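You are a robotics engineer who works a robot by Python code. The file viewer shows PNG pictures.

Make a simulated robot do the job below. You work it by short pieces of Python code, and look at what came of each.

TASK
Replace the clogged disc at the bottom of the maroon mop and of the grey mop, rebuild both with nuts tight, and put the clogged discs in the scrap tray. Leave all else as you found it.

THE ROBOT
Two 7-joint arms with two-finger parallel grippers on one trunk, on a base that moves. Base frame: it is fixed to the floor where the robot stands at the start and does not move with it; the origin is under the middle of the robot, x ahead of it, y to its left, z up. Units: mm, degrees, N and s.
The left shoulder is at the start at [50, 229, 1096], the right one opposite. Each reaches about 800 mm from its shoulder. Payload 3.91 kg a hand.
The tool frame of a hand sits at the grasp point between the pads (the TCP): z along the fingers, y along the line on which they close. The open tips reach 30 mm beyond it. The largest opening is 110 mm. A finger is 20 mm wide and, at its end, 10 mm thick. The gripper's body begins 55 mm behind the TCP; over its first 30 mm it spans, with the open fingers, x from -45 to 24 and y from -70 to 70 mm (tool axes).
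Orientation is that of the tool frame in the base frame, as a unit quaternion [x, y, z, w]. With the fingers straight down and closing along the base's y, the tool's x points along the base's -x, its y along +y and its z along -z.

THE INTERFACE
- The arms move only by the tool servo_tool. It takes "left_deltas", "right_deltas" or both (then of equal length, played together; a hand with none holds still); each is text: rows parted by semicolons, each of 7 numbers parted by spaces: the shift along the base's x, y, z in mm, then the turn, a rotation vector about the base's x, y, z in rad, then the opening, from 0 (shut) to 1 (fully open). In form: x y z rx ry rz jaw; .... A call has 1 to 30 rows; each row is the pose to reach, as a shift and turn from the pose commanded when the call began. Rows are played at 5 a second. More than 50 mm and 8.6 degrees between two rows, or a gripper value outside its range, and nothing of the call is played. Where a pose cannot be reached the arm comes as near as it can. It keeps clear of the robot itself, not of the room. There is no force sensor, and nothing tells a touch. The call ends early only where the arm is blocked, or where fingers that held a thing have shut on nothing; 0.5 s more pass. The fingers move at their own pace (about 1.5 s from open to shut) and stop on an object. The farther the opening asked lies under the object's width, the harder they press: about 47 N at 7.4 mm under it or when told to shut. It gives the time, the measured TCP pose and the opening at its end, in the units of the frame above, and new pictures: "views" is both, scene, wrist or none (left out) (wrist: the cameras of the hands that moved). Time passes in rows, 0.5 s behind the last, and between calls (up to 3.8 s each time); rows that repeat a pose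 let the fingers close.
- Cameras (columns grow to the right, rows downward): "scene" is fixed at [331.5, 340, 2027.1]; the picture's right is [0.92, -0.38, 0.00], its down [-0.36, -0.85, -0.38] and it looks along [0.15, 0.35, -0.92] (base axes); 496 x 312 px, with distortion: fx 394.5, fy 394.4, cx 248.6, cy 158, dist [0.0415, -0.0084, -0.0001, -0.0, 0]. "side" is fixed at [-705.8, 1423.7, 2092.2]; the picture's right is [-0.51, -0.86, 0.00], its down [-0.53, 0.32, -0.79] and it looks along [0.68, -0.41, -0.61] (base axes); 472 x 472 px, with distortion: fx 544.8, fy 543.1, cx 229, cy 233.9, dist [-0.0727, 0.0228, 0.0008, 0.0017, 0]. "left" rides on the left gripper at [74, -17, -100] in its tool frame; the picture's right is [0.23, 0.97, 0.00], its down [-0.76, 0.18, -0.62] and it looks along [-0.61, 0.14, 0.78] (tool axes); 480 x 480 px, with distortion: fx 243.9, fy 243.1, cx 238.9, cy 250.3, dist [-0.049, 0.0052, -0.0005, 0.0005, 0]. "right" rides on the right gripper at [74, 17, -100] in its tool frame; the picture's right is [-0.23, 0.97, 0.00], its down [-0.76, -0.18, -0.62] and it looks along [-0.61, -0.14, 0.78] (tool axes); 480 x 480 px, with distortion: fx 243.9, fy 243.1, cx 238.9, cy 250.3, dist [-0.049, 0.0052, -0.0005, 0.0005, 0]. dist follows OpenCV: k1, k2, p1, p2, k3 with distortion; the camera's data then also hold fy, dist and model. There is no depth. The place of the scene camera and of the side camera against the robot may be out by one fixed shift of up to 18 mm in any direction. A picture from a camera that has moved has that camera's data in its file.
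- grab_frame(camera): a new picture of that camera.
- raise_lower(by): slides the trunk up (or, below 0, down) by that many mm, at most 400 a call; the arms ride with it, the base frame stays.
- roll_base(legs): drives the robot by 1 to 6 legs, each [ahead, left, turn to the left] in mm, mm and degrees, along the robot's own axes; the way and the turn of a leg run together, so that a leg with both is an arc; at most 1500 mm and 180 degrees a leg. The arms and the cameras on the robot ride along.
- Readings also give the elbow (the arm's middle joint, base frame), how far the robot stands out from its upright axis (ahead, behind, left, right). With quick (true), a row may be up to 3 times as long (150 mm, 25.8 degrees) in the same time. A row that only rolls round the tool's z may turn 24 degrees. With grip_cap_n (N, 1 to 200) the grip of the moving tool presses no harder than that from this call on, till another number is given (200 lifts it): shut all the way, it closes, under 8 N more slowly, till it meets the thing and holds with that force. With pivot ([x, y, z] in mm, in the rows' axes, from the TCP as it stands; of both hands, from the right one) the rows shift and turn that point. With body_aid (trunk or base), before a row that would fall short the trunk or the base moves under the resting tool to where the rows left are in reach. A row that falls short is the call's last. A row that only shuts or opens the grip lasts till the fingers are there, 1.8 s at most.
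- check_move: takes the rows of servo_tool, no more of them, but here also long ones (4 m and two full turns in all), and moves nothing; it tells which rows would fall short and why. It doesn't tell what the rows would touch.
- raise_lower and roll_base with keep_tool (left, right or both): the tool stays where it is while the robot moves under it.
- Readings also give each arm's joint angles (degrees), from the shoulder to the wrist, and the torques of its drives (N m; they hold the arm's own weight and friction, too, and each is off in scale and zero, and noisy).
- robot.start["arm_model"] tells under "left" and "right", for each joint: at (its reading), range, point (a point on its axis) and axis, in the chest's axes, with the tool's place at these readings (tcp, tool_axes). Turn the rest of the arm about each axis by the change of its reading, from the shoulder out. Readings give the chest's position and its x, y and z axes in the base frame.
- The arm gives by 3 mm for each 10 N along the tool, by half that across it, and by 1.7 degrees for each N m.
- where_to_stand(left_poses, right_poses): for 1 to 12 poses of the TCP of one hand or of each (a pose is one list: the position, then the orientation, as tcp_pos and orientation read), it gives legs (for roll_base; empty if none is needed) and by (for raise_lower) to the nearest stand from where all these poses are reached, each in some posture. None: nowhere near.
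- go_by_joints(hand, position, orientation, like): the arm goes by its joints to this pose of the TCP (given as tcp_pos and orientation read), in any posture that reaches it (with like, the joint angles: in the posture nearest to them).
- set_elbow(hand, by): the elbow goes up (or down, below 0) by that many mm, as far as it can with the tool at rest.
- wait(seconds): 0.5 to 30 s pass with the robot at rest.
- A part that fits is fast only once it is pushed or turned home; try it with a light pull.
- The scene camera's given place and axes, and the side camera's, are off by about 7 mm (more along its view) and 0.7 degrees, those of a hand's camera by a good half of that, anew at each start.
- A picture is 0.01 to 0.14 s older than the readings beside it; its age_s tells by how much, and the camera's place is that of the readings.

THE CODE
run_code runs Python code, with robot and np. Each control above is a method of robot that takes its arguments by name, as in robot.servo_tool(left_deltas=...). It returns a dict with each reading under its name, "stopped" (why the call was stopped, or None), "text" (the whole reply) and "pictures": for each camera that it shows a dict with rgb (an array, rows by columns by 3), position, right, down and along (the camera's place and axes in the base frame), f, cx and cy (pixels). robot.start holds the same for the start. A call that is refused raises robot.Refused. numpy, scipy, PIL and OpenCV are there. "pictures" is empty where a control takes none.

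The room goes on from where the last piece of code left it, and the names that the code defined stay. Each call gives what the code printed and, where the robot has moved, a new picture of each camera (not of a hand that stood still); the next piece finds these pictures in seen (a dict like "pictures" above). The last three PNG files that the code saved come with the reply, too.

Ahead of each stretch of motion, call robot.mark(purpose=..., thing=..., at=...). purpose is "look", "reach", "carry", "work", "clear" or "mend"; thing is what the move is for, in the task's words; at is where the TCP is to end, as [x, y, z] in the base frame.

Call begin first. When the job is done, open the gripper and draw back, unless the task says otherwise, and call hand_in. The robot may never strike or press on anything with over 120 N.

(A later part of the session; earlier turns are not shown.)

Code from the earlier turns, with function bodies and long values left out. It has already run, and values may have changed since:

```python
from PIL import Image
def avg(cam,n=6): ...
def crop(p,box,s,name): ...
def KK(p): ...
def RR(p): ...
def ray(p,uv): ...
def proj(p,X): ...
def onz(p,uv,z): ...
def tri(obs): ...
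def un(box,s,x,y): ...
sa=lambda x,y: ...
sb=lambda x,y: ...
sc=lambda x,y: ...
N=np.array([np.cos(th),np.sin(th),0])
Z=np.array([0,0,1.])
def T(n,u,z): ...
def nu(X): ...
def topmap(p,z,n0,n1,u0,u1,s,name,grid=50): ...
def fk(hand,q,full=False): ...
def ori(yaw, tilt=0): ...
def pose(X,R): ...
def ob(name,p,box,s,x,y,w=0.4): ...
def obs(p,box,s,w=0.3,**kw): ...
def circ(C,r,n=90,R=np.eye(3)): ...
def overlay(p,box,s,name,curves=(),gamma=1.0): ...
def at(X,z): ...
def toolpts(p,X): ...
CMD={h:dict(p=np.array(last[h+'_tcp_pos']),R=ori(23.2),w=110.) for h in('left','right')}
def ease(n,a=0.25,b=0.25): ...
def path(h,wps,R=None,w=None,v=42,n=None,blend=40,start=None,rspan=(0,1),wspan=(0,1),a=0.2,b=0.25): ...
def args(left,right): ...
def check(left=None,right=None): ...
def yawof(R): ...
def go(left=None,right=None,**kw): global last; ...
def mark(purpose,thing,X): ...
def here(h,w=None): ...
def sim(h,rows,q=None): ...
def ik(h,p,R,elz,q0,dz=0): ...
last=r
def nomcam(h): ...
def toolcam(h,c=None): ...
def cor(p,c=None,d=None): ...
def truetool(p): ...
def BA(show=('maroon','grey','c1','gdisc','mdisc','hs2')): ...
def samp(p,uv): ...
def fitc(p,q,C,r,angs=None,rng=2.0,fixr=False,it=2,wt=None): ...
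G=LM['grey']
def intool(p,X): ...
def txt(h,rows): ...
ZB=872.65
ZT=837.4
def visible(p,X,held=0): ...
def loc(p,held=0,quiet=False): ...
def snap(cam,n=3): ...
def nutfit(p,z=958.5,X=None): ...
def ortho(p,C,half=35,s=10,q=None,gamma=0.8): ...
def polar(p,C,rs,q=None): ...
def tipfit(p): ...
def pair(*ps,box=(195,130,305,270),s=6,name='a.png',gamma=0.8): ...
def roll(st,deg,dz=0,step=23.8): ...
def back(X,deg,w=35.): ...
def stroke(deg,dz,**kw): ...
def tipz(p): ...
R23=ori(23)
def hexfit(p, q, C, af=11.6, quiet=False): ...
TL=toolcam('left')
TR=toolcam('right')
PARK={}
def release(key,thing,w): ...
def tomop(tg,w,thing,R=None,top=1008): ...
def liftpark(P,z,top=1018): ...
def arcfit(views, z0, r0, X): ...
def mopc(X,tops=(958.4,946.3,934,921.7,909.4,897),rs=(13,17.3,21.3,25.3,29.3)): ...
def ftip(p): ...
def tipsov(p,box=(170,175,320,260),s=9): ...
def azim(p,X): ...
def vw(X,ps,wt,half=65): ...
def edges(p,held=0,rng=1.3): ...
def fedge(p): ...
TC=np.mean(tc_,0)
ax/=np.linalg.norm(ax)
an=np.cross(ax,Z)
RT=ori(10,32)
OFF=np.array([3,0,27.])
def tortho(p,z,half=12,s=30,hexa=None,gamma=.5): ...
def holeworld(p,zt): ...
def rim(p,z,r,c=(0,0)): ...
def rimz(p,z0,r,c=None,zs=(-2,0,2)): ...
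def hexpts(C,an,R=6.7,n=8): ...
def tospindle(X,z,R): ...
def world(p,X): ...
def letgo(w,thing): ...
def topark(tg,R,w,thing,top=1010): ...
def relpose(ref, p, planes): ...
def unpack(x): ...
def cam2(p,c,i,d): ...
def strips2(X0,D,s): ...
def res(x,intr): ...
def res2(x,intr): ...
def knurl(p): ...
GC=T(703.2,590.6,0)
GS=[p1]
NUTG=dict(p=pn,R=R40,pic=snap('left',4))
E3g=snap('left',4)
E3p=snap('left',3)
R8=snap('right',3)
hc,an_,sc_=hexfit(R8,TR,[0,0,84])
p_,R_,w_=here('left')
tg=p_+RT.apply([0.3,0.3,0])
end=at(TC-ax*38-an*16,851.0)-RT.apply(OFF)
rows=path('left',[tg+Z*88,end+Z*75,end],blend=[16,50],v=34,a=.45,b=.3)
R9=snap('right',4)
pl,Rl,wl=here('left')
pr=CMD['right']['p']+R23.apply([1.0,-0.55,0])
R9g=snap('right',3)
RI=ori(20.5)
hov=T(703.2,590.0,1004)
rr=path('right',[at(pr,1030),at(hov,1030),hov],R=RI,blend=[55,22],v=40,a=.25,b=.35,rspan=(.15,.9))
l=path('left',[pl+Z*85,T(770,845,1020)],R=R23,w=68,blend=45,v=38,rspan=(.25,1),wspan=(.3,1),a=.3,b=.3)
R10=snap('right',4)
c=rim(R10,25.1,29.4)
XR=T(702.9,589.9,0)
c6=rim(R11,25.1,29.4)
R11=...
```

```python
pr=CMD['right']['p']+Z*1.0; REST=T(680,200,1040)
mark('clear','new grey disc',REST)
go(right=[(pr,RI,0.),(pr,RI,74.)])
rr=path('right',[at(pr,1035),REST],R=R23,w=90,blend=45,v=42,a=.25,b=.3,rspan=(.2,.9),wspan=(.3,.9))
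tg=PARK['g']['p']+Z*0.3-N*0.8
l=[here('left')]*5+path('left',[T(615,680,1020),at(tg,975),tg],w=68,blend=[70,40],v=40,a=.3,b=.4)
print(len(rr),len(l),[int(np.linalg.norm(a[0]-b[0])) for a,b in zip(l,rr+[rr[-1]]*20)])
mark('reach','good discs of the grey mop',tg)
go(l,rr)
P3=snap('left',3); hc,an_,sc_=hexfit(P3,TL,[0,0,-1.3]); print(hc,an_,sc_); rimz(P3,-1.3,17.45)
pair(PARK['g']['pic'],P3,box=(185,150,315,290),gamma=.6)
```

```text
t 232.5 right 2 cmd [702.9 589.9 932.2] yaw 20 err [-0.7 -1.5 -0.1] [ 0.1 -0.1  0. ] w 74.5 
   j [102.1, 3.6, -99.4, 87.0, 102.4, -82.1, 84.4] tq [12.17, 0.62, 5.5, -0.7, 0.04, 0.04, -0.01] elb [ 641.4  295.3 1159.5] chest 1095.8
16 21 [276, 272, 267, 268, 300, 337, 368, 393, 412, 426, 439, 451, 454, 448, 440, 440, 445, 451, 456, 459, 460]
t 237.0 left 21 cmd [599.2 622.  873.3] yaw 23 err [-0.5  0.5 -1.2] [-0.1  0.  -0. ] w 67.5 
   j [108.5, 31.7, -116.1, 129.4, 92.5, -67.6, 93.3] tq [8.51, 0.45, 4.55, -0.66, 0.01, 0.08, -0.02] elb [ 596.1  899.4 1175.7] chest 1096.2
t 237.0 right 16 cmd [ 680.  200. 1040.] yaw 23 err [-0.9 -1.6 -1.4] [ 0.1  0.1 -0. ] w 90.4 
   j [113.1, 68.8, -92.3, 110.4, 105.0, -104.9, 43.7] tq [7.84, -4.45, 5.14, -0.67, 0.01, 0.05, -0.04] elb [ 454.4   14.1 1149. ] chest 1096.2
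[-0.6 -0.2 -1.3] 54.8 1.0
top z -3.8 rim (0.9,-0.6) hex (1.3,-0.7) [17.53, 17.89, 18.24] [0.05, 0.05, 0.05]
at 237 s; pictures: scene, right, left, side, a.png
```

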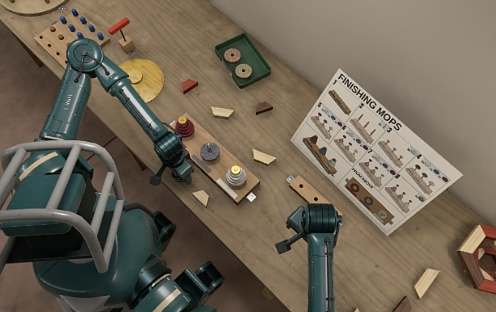

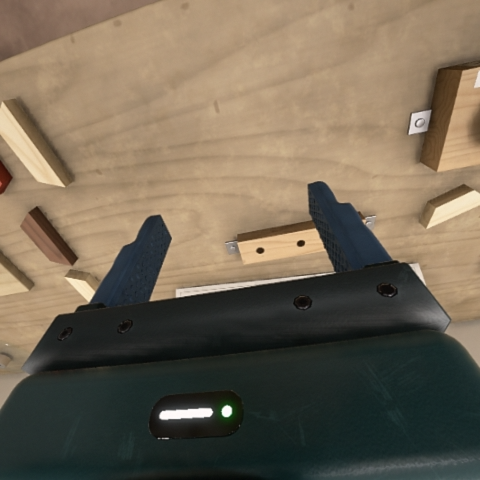

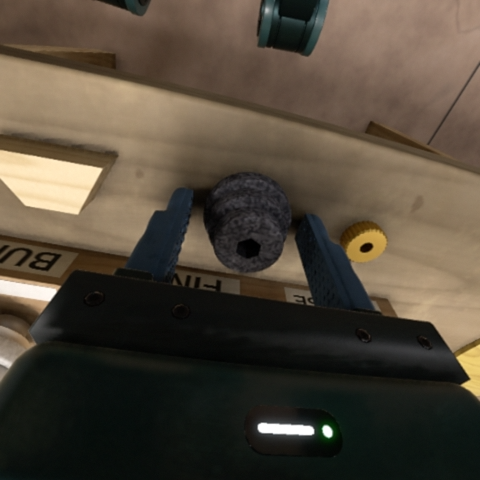

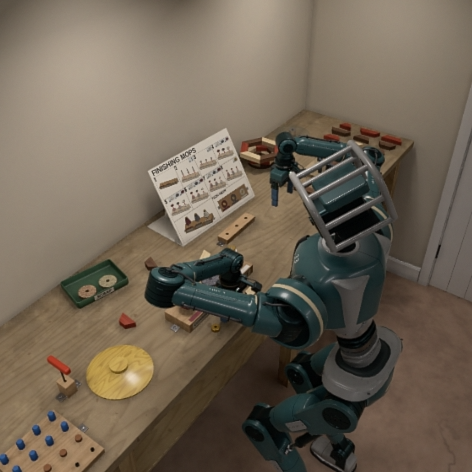

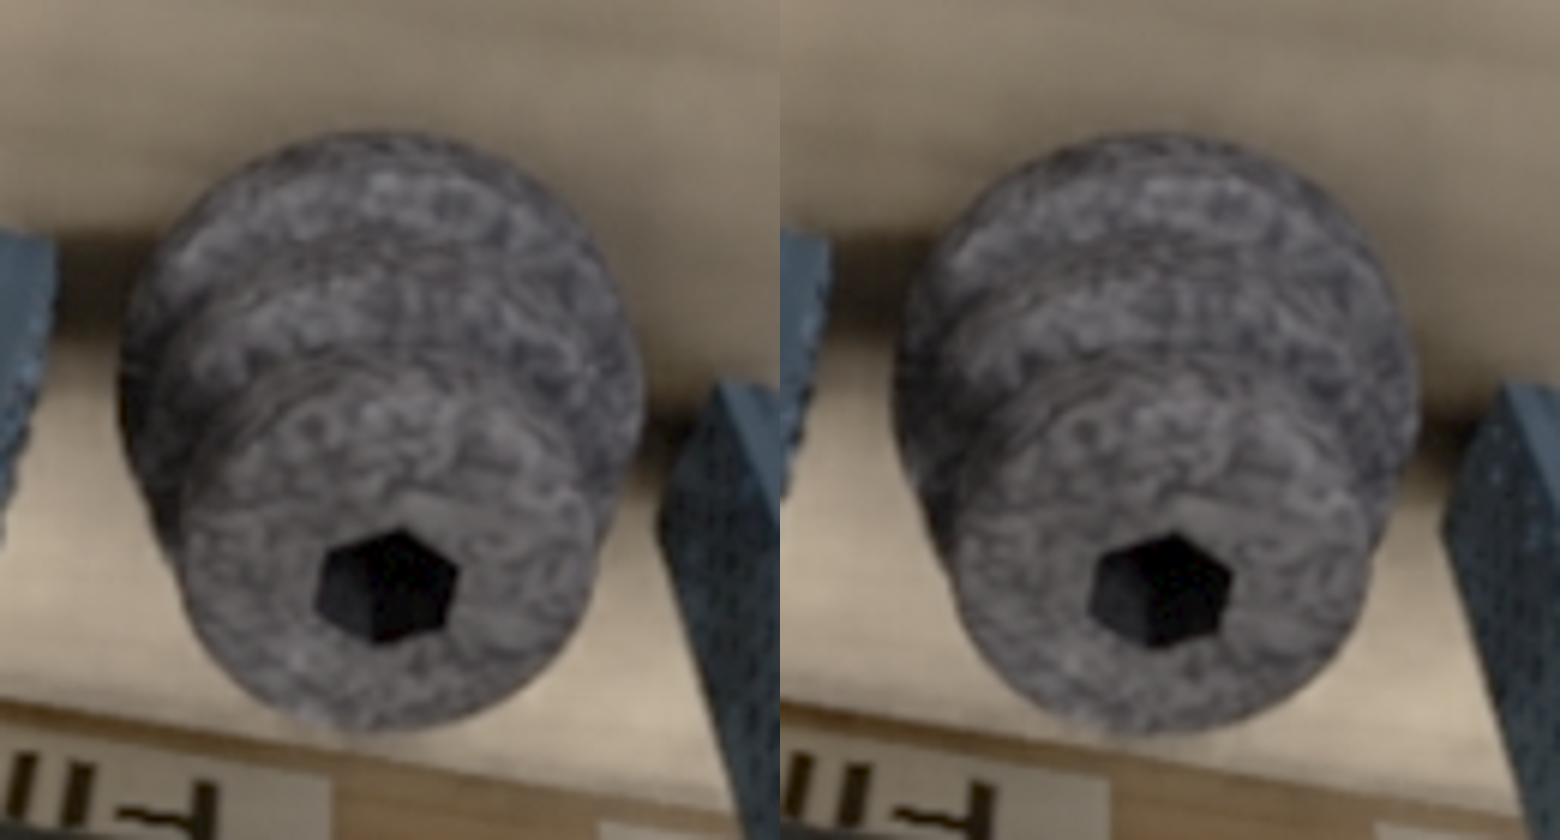

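```python
p_,R_,w_=here('left'); tg=p_+R23.apply([0,-0.3,0]); R21=ori(21); XG=T(704.0,590.2,0)
mark('carry','good discs of the grey mop',at(XG,944))
go([(tg,R23,60.),(tg,R23,0.)])
Pg=snap('left',3); print(hexfit(Pg,TL,[0,0,-2.5]))
p_,R_,w_=here('left')
go(path('left',[at(p_,1011),at(XG,1019),at(XG,1003)],R=R21,blend=[55,14],v=28,rspan=(.15,.85),a=.4,b=.4))
Ph=snap('left',4); loc(Ph,26); holeworld(Ph,-2.5); holeworld(dict(E3g,rgb=E3p['rgb']),-1.3)
pair(Pg,Ph,box=(185,150,315,290),gamma=.6)
```

```text
t 238.3 left 2 cmd [599.2 621.7 873.3] yaw 23 err [ 0.6  1.3 -0.9] [ 0.  0. -0.] w 50.4 
   j [108.5, 31.5, -116.0, 129.2, 92.6, -67.6, 93.3] tq [8.92, 0.46, 4.72, -0.95, 0.05, 0.04, -0.07] elb [ 594.3  902.5 1175.4] chest 1096.2
(array([ 1. ,  0.3, -2.5]), np.float64(54.6), np.float64(0.99))
t 241.6 left 15 cmd [ 704.   590.2 1003. ] yaw 21 err [ 0.6 -0.4 -0.9] [0.1 0.3 0.3] w 50.4 
   j [116.6, 25.1, -104.6, 101.6, 113.3, -83.1, 70.1] tq [10.04, 0.78, 5.53, -3.49, 0.05, 0.09, -0.06] elb [ 592.7  867.7 1220.5] chest 1096.3
loc n 174 res 0.19 drot [0.01, 0.02, -0.06] dpos [-0.8  0.2  1.3] | tip [703.7 589.7 973. ] tip-cmd [-0.3 -0.5  0. ]
hole tool [ 1.   0.3 -2.5] 58.8 0.99 world [ 702.8  590.  1005.5] angle -0.5
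hole tool [ 0.6  0.3 -1.3] 55.1 1.0 world [702.9 590.1 946.6] angle 4.9
at 242 s; pictures: scene, left, side, a.png
```

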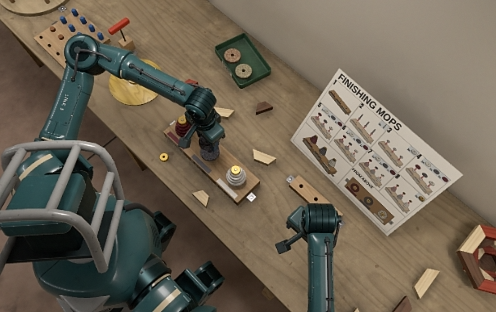

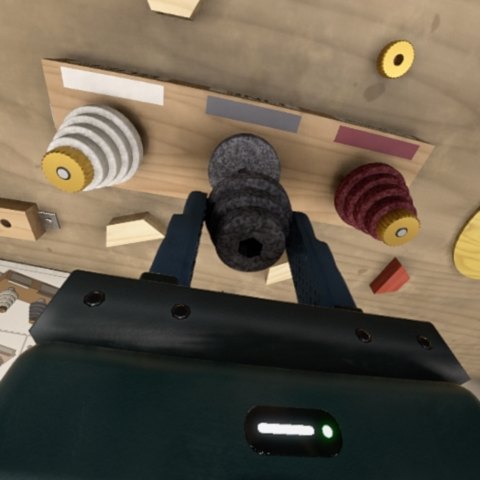

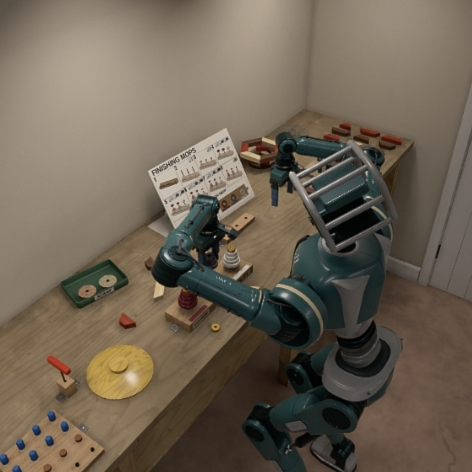

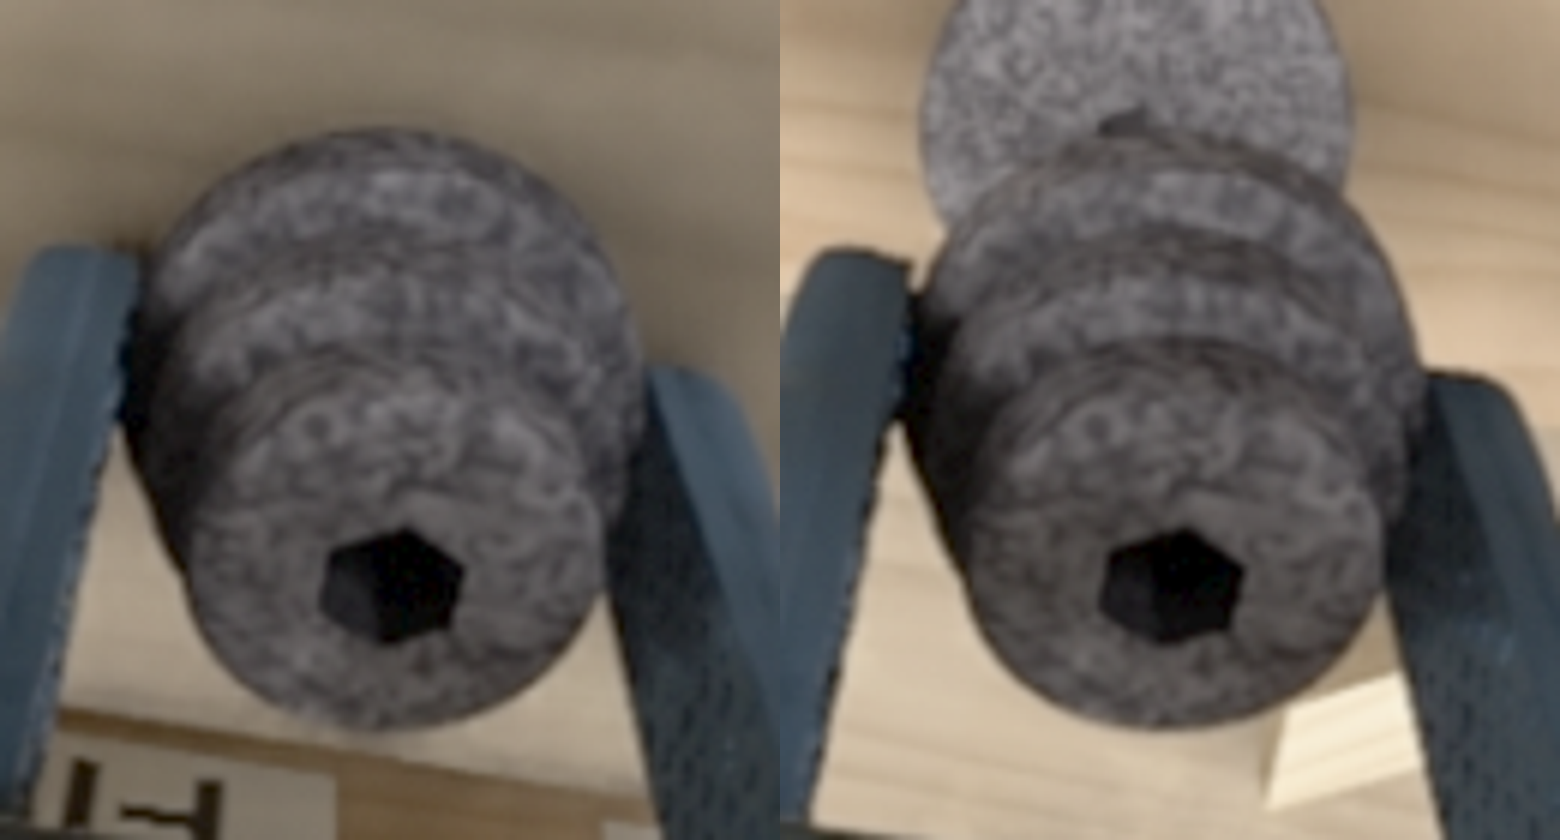

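```python
XG=T(704.1,590.2,0)
go([(at(XG,z),R21,0.) for z in (999,993,987,982,978,974.5)])
Pa=snap('left',3); loc(Pa,26); c=rim(Pa,-1,17.6); c0=rim(Ph,-1,17.6); print(c,c0)
if abs(tipz(Pa)[2]-944.5)<1.7 and abs(c[0][0]-c0[0][0])<0.7:
    go(path('left',[at(XG,944.2)],v=7))
    Pb=snap('left',3); loc(Pb,26); print(rim(Pb,-1,17.6))
    pair(E3g,Pb,box=(185,150,315,290),gamma=.6)
else: pair(Ph,Pa,box=(185,150,315,290),gamma=.6)
```

```text
t 243.2 left 6 cmd [704.1 590.2 974.5] yaw 21 err [-0.6  0.4  1.6] [-0.2  0.2 -0.3] w 50.4 
   j [114.0, 25.4, -105.9, 103.3, 110.2, -80.3, 70.9] tq [8.28, 0.98, 4.01, -1.68, 0.09, -0.06, -0.04] elb [ 598.7  871.3 1207.9] chest 1096.1
loc n 174 res 0.15 drot [-0.02, 0.03, -0.06] dpos [-0.8 -0.8 -0.2] | tip [703.2 589.7 946.9] tip-cmd [-0.9 -0.5  2.4]
(array([ 0.5,  0.4, -1. ]), np.float64(17.55), 0.04) (array([ 0.5,  0.4, -1. ]), np.float64(17.63), 0.05)
at 243 s; pictures: scene, left, side, a.png
```

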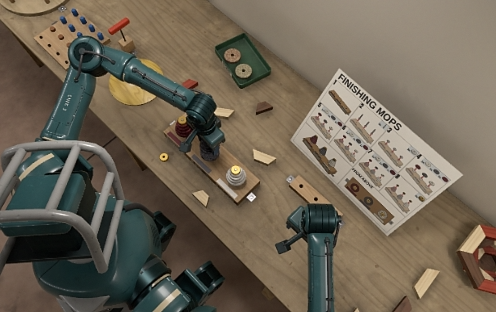

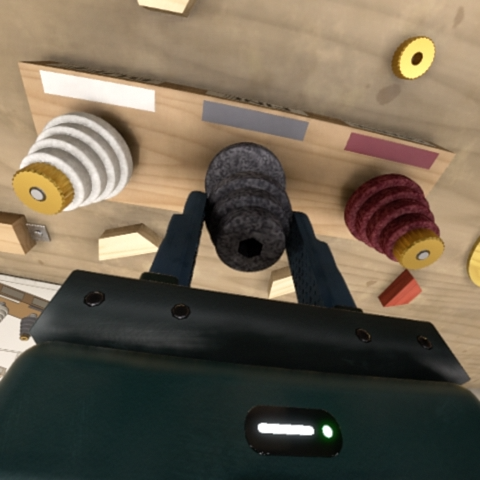

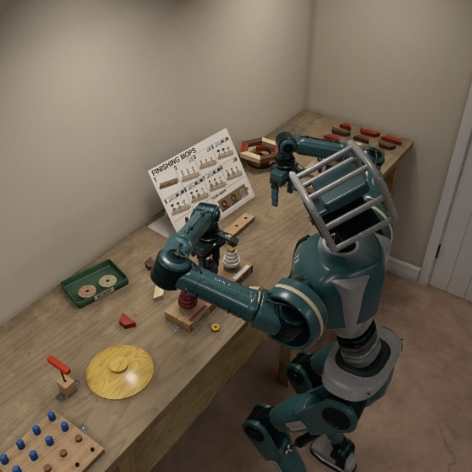

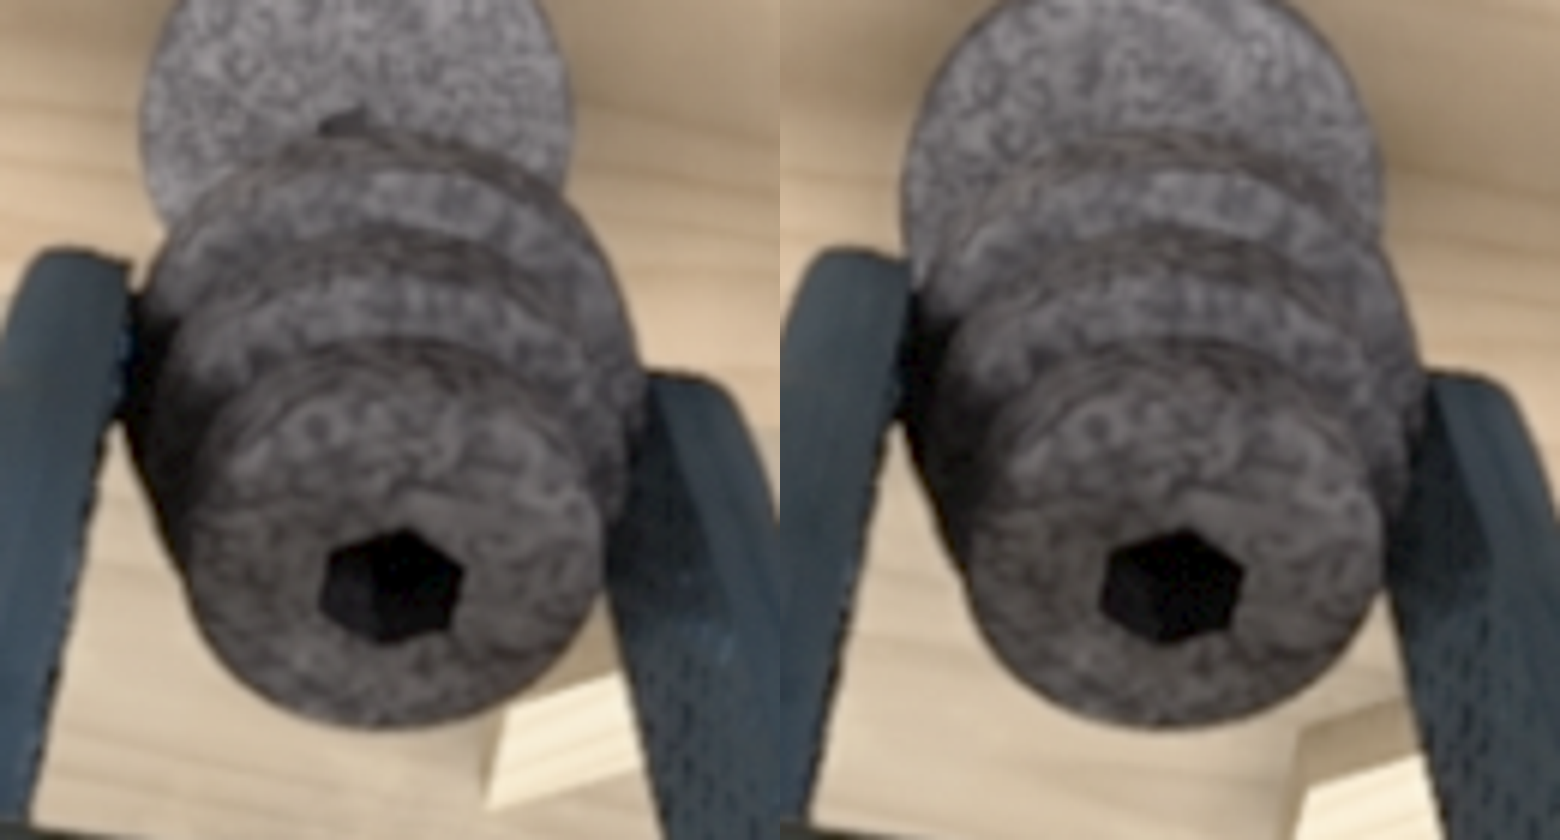

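```python
R24=ori(24)
go([(at(XG,975.2),ori(22.5),0.),(at(XG,974.5),R24,0.)])
Pa=snap('left',3); loc(Pa,26); c=rim(Pa,-1,17.6); print(c)
if abs(tipz(Pa)[2]-944.5)<1.2 and abs(c[0][0]-c0[0][0])<0.7:
    go(path('left',[at(XG,970)],v=4))
    Pa=snap('left',3); loc(Pa,26); c=rim(Pa,-1,17.6); print(c)
pair(Ph,Pa,box=(185,150,315,290),gamma=.6)
```

```text
t 243.9 left 2 cmd [704.1 590.2 974.5] yaw 24 err [-0.7  0.1 -1.3] [-0.4 -0.  -0.1] w 50.4 
   j [114.0, 25.4, -106.2, 103.5, 110.0, -79.9, 73.9] tq [10.83, 1.5, 5.39, -3.1, 0.09, 0.01, -0.03] elb [ 598.7  871.3 1207.9] chest 1095.9
loc n 174 res 0.18 drot [0.01, 0.03, -0.14] dpos [-0.5 -0.2 -0.6] | tip [703.7 589.6 944.3] tip-cmd [-0.4 -0.6 -0.2]
(array([ 0.5,  0.4, -1. ]), np.float64(17.56), 0.05)
t 244.6 left 2 cmd [704.1 590.2 970. ] yaw 24 err [ 0.3  0.7 -1.2] [-0.2  0.   0. ] w 50.4 
   j [113.5, 25.4, -106.5, 103.6, 109.5, -79.5, 74.2] tq [10.24, 1.24, 5.55, -2.52, 0.04, 0.09, 0.01] elb [ 603.7  869.5 1207.1] chest 1096.0
loc n 174 res 0.15 drot [-0.01, 0.03, -0.06] dpos [-0.7  0.  -0. ] | tip [703.5 589.5 939.7] tip-cmd [-0.6 -0.7 -0.3]
(array([ 0.5,  0.4, -1. ]), np.float64(17.55), 0.05)
at 245 s; pictures: scene, left, side, a.png
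```

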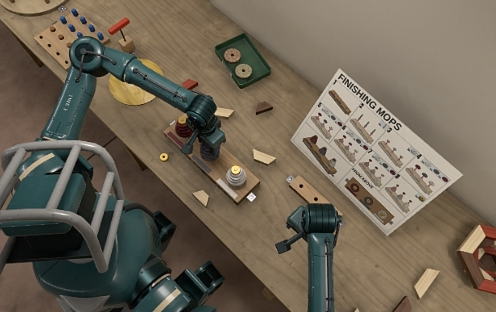

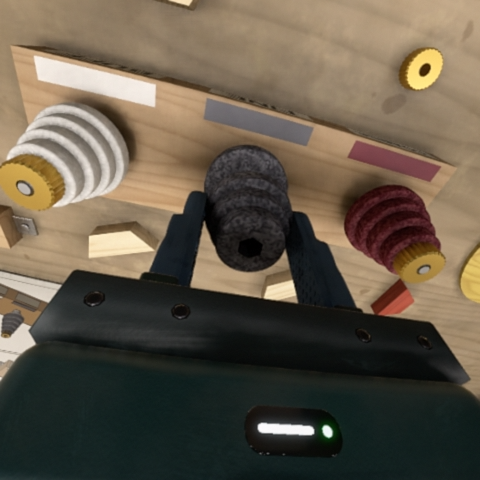

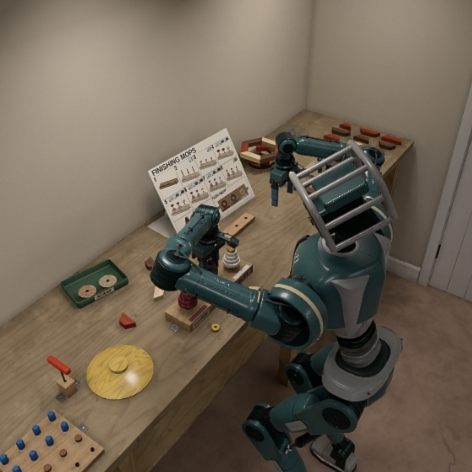

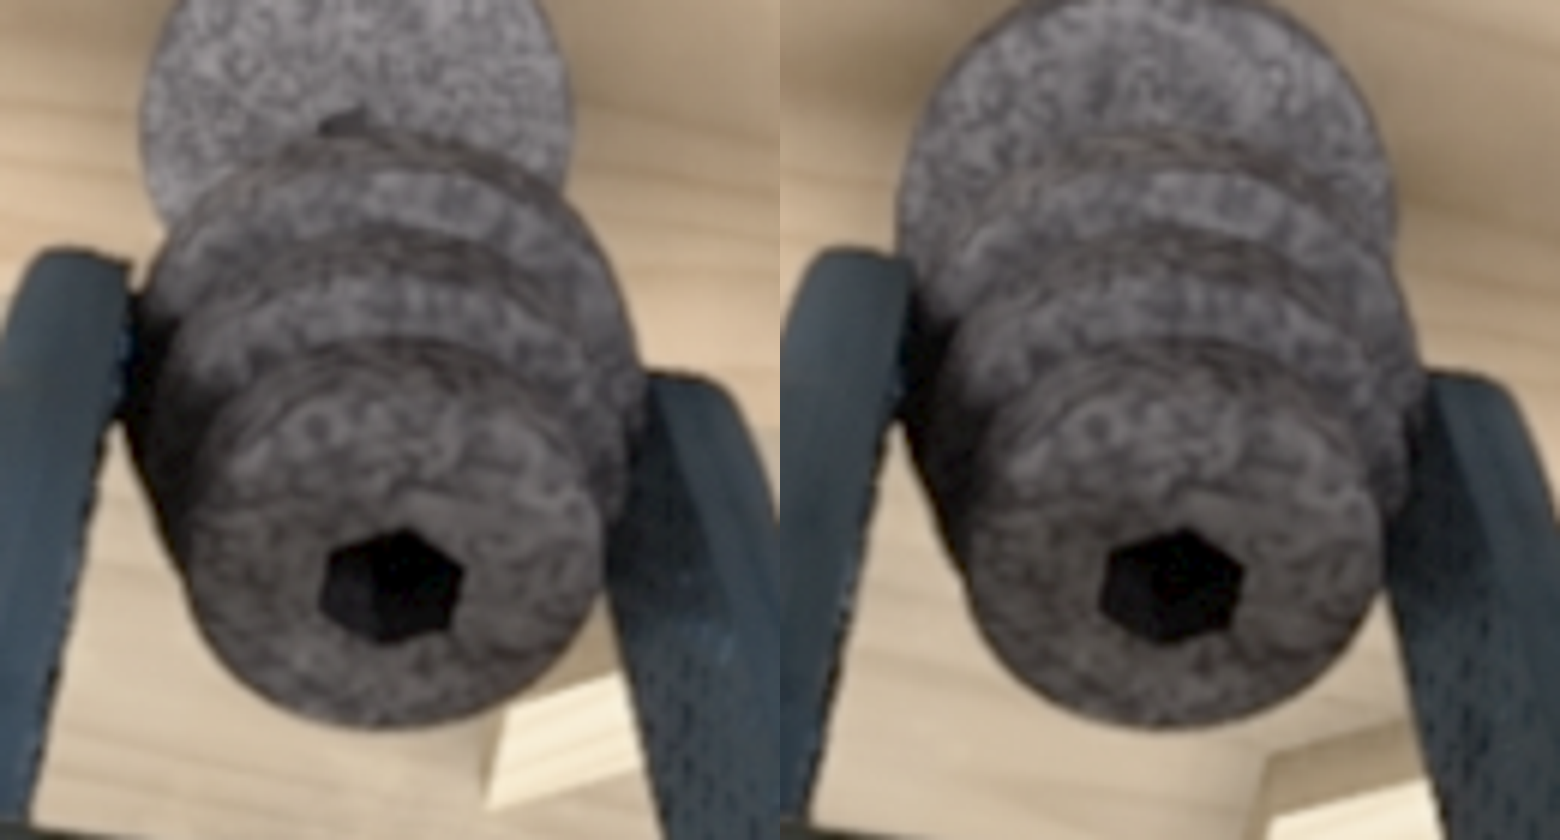

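```python
go(path('left',[at(XG,944.3)],v=6))
Pb=snap('left',3); loc(Pb,26); print(rim(Pb,-1,17.6),rim(E3g,-1,17.6))
pair(E3g,Pb,box=(185,150,315,290),gamma=.6)
```

```text
t 246.1 left 6 cmd [704.1 590.2 944.3] yaw 24 err [ 0.5 -0.4 -0.4] [-0.4 -0.  -0.1] w 50.4 
   j [111.7, 24.8, -108.9, 104.5, 107.1, -76.2, 75.0] tq [10.04, 1.57, 5.42, -2.73, 0.15, 0.06, -0.07] elb [ 607.6  867.7 1200.8] chest 1097.3
loc n 173 res 0.14 drot [0.03, 0.02, -0.08] dpos [-0.2 -0.   0.1] | tip [703.3 589.  914.1] tip-cmd [-0.8 -1.2 -0.2]
(array([ 0.5,  0.2, -1. ]), np.float64(17.6), 0.05) (array([ 0.9,  0. , -1. ]), np.float64(17.23), 0.04)
at 246 s; pictures: scene, left, side, a.png
```

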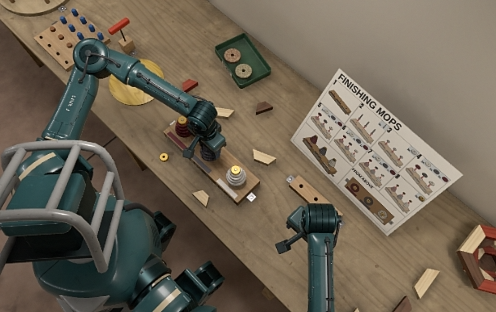

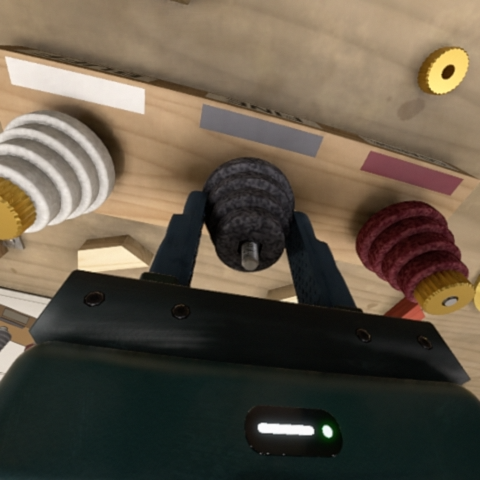

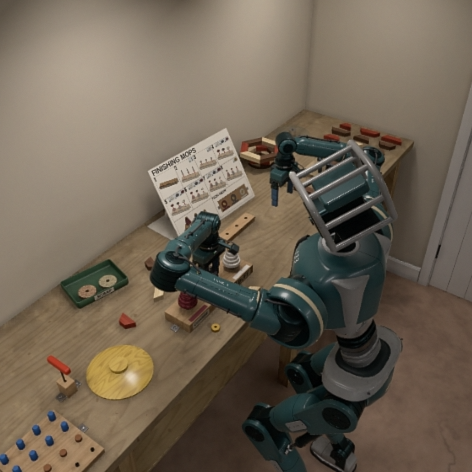

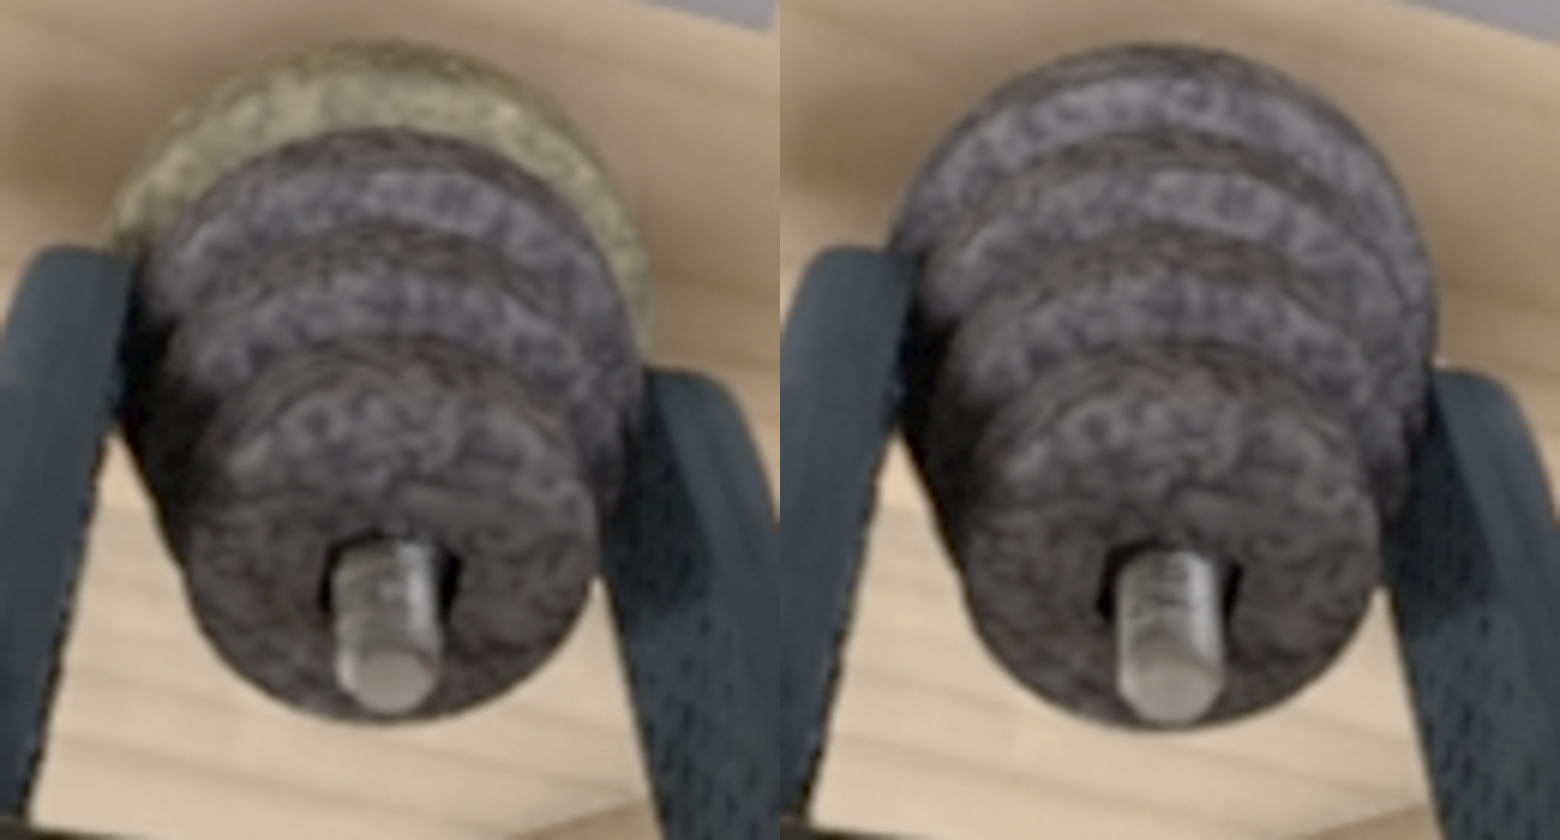

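```python
letgo(64.,'good discs of the grey mop')
topark(NUTG['p']+Z*0.2,NUTG['R'],42,'nut of the grey mop',top=1014)
N0=snap('left',3); tipfit(N0); tipfit(NUTG['pic'])
GP=[((248,225),849),((308,188),ZT),((105,230),843),((98,255),866),((416,268),ZT),((457,258),ZT),((60,222),855),((20,208),855)]
sh=relpose(NUTG['pic'],N0,GP)
b=fitc(N0,TL,[0.2,-0.2,20],4.0,rng=2.5,wt=[1,1,-1],it=4)[0]; print(b)
assert np.hypot(b[0],b[1])<4
p_,R_,w_=here('left'); tg=p_+R_.apply([b[0]-0.3-0.6*sh[2],b[1]+.14*sh[2],0]); R109=ori(109)
mark('carry','nut of the grey mop',at(GC,985))
go([(tg,R_,34.),(tg,R_,0.)],grip_cap_n=200)
N1=snap('left',3); tipfit(N1); sh=relpose(NUTG['pic'],N1,GP[1:])
p_,R_,w_=here('left')
go(path('left',[at(p_,1006),at(GC,1014),at(GC,996)],R=R109,blend=[55,14],v=34,rspan=(.12,.92),a=.3,b=.4))
N2=snap('left',4); loc(N2,13); tipfit(N2)
pair(GS[3],N2); Image.fromarray(np.hstack([GS[3]['rgb'],N2['rgb']])).save('b.png')
```

```text
t 246.7 left 1 cmd [704.1 590.2 944.3] yaw 24 err [ 0.5 -0.3 -0.5] [-0.4 -0.  -0.1] w 64.5 
   j [111.7, 24.9, -108.9, 104.5, 107.1, -76.2, 75.0] tq [10.4, 1.03, 5.67, -2.42, 0.06, 0.04, -0.09] elb [ 607.6  867.7 1200.8] chest 1097.3
t 249.8 left 14 cmd [600.  702.  870.1] yaw 40 err [-1.2  0.6 -0.7] [ 0.2 -0.  -0. ] w 41.8 
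   j [110.5, 49.2, -120.7, 134.5, 89.2, -70.4, 98.8] tq [7.59, -0.93, 4.25, -0.52, 0.01, 0.11, -0.01] elb [ 539.8  977.6 1162.2] chest 1095.8
bore [-0.11, -0.8, 20.0] (np.float64(3.88), 0.05) tip [-0.14, -0.92, 20.0] (np.float64(2.51), 0.07)
bore [0.31, -0.09, 20.0] (np.float64(3.95), 0.05) tip [0.35, 0.03, 20.0] (np.float64(2.52), 0.1)
shift [-0.8  0.5  0.4] res [-0.1 -0.   0.  -0.2 -0.   0.1 -0.  -0.   0.2  0.3 -0.1 -0.   0.   0.   0.   0. ]
[-0.1 -0.8 20. ]
t 250.5 left 2 cmd [600.8 701.5 870.1] yaw 40 err [1.1 0.1 0.1] [ 0.2 -0.   0.1] w 25.3 
   j [110.5, 49.1, -120.7, 134.2, 89.3, -70.5, 98.5] tq [7.49, -0.6, 4.64, -0.63, 0.06, 0.06, -0.05] elb [ 538.4  979.  1162.3] chest 1095.8
bore [1.13, -0.16, 20.0] (np.float64(3.95), 0.04) tip [1.15, -0.16, 20.0] (np.float64(2.54), 0.09)
shift [0.7 0.5 0.4] res [-0.1 -0.1 -0.1  0.  -0.  -0.   0.1  0.1  0.  -0.   0.   0.   0.1 -0. ]
t 254.0 left 16 cmd [703.2 590.6 996. ] yaw 109 err [-0.4 -1.3  0.2] [0.  0.  0.1] w 25.3 
   j [122.7, 23.2, -113.1, 102.6, 118.1, -76.1, 155.6] tq [10.2, 1.65, 4.96, -3.68, 0.0, -0.05, -0.09] elb [ 586.   860.1 1247.4] chest 1096.9
loc n 77 res 0.17 drot [0.06, -0.02, -0.03] dpos [ 0.3 -0.2 -1.4] | tip [703.1 588.3 964.9] tip-cmd [-0.1 -2.3 -1.1]
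bore [1.1, -0.2, 20.0] (np.float64(4.04), 0.05) tip [0.87, -0.55, 20.0] (np.float64(2.38), 0.14)
at 254 s; pictures: scene, left, side, a.png, b.png
```

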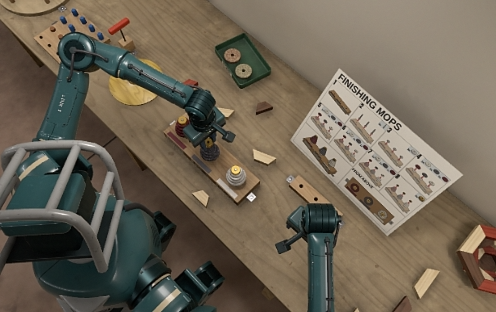

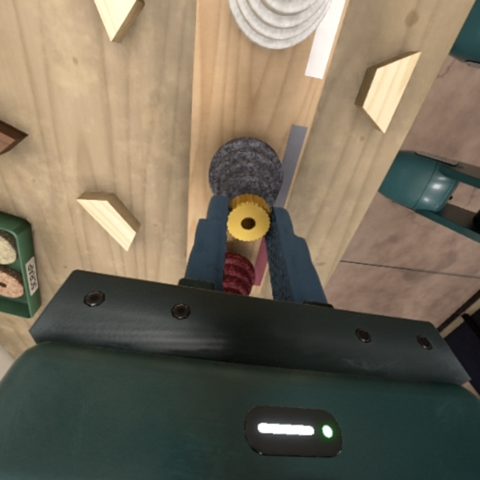

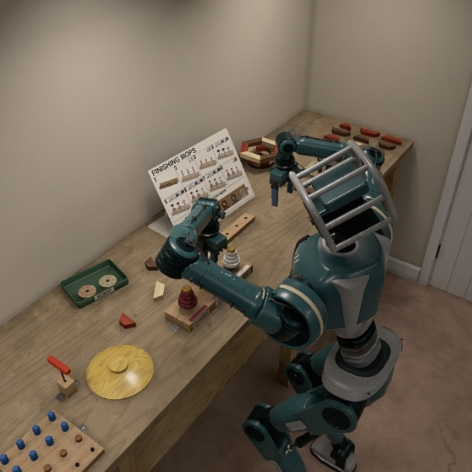

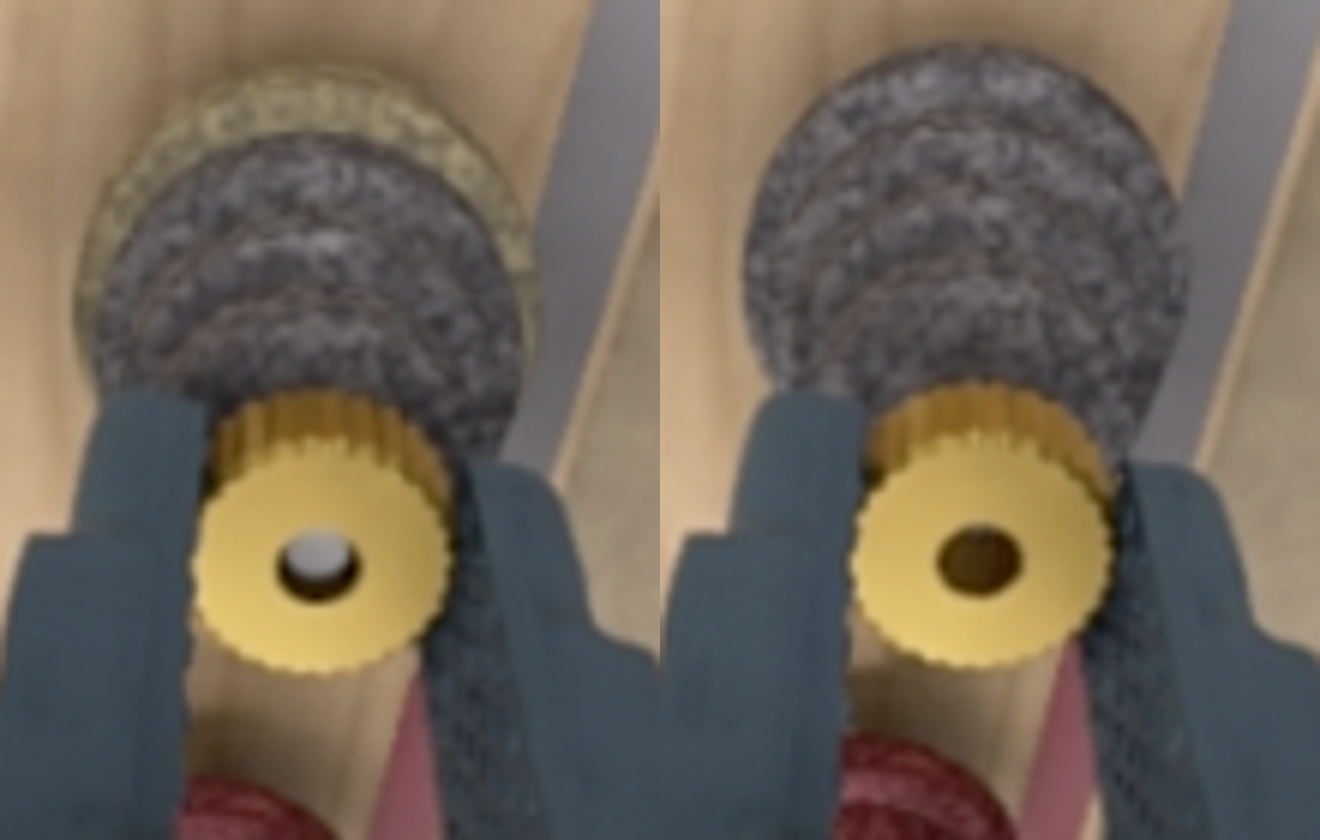

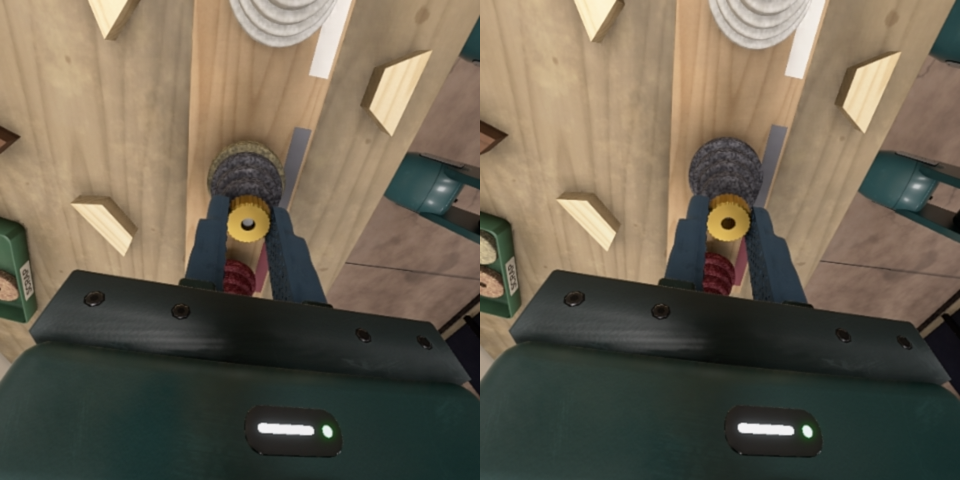

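```python
QP=[((74,202),852),((128,254),852),((390,134),852),((429,52),852),((363,100),852),((296,129),ZB),((311,76),ZB),((107,38),852),((17,138),852),((378,68),852)]
sh=relpose(GS[3],N2,QP)
XN=T(703.0,591.8,0)
go([(at(XN,994.3),R109,0.)])
N3=snap('left',4); loc(N3,13); sh=relpose(GS[3],N3,QP)
print('nut',nu(world(N3,[0.58,-0.08,32])))
```

```text
shift [ 0.8 -0.7 12.3] res [ 0.1  0.2 -0.   0.   0.  -0.   0.  -0.3 -0.1  0.8 -0.1 -0.   0.1  0.  -0.3 -0.1  0.5 -0.3  0.   0.1]
t 254.5 left 1 cmd [703.  591.8 994.3] yaw 109 err [0.2 1.4 0.7] [-0.  -0.2  0.1] w 25.3 
   j [122.7, 23.5, -113.2, 102.8, 117.9, -76.0, 155.5] tq [9.85, 1.44, 5.15, -3.57, 0.02, 0.15, -0.04] elb [ 585.2  861.9 1247.4] chest 1096.9
loc n 75 res 0.18 drot [0.09, -0.04, 0.02] dpos [ 1.  -1.6 -0.9] | tip [703.5 590.2 964.3] tip-cmd [ 0.5 -1.6  0. ]
shift [ 0.7  1.  11.2] res [-0.1  0.2  0.1  0.  -0.1  0.1  0.1 -0.2 -0.1  0.4 -0.1 -0.2  0.1 -0.  -0.3 -0.   0.3 -0.3  0.   0.1]
nut [703.5 589.6 962.3]
at 255 s; pictures: scene, side
```

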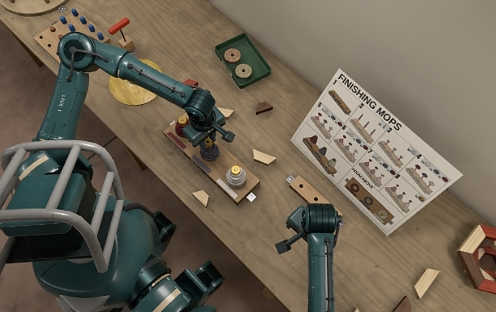

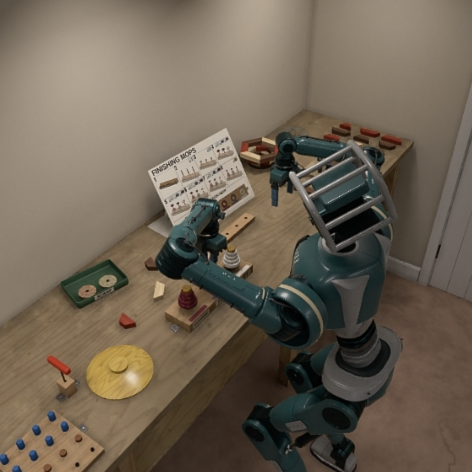

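```python
XN2=T(702.6,591.5,0)
mark('work','nut of the grey mop',at(GC,984))
go([(at(XN2,z),ori(109-a),0.) for z,a in ((993,4),(991.5,12),(990,21),(989.5,30))])
N5=snap('left',3); loc(N5,13); tipfit(N5)
if tipz(N5)[2]-959.5<1.0 and last['left_joint torques'][0]>9.2:
    go(roll(here('left'),-56,-4.3))
    N6=snap('left',3); loc(N6,13); tipfit(N6); pair(N5,N6)
else: pair(N3,N5)
```

```text
t 255.7 left 4 cmd [702.6 591.5 989.5] yaw 79 err [ 0.4 -0.5  0.6] [-0.2 -0.1 -0. ] w 25.3 
   j [119.5, 24.4, -109.9, 103.1, 115.0, -78.1, 127.1] tq [10.34, 0.69, 5.45, -3.39, 0.07, -0.03, 0.0] elb [ 590.5  866.3 1233.6] chest 1095.5
loc n 92 res 0.12 drot [0.03, 0.0, -0.02] dpos [-0.4 -1.3  0.6] | tip [702.5 589.5 959.5] tip-cmd [-0.1 -2.  -0. ]
bore [1.11, -0.19, 20.0] (np.float64(3.97), 0.05) tip [0.83, -0.57, 20.0] (np.float64(2.25), 0.17)
t 256.7 left 3 cmd [702.6 591.5 985.2] yaw 23 err [ 0.7 -0.3 -0.7] [-0.4 -0.2 -0.2] w 25.3 
   j [113.2, 26.1, -103.1, 103.5, 109.7, -82.7, 73.5] tq [10.24, 1.44, 5.21, -1.89, 0.21, -0.28, -0.02] elb [ 599.9  873.8 1205.1] chest 1095.6
loc n 174 res 0.19 drot [0.02, 0.01, 0.01] dpos [-0.1 -0.6  0.8] | tip [701.9 590.2 955.3] tip-cmd [-0.7 -1.3  0.1]
bore [1.22, -0.29, 20.0] (np.float64(4.01), 0.05) tip [1.75, -0.53, 20.0] (np.float64(2.2), 0.15)
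at 257 s; pictures: scene, left, side, a.png
```

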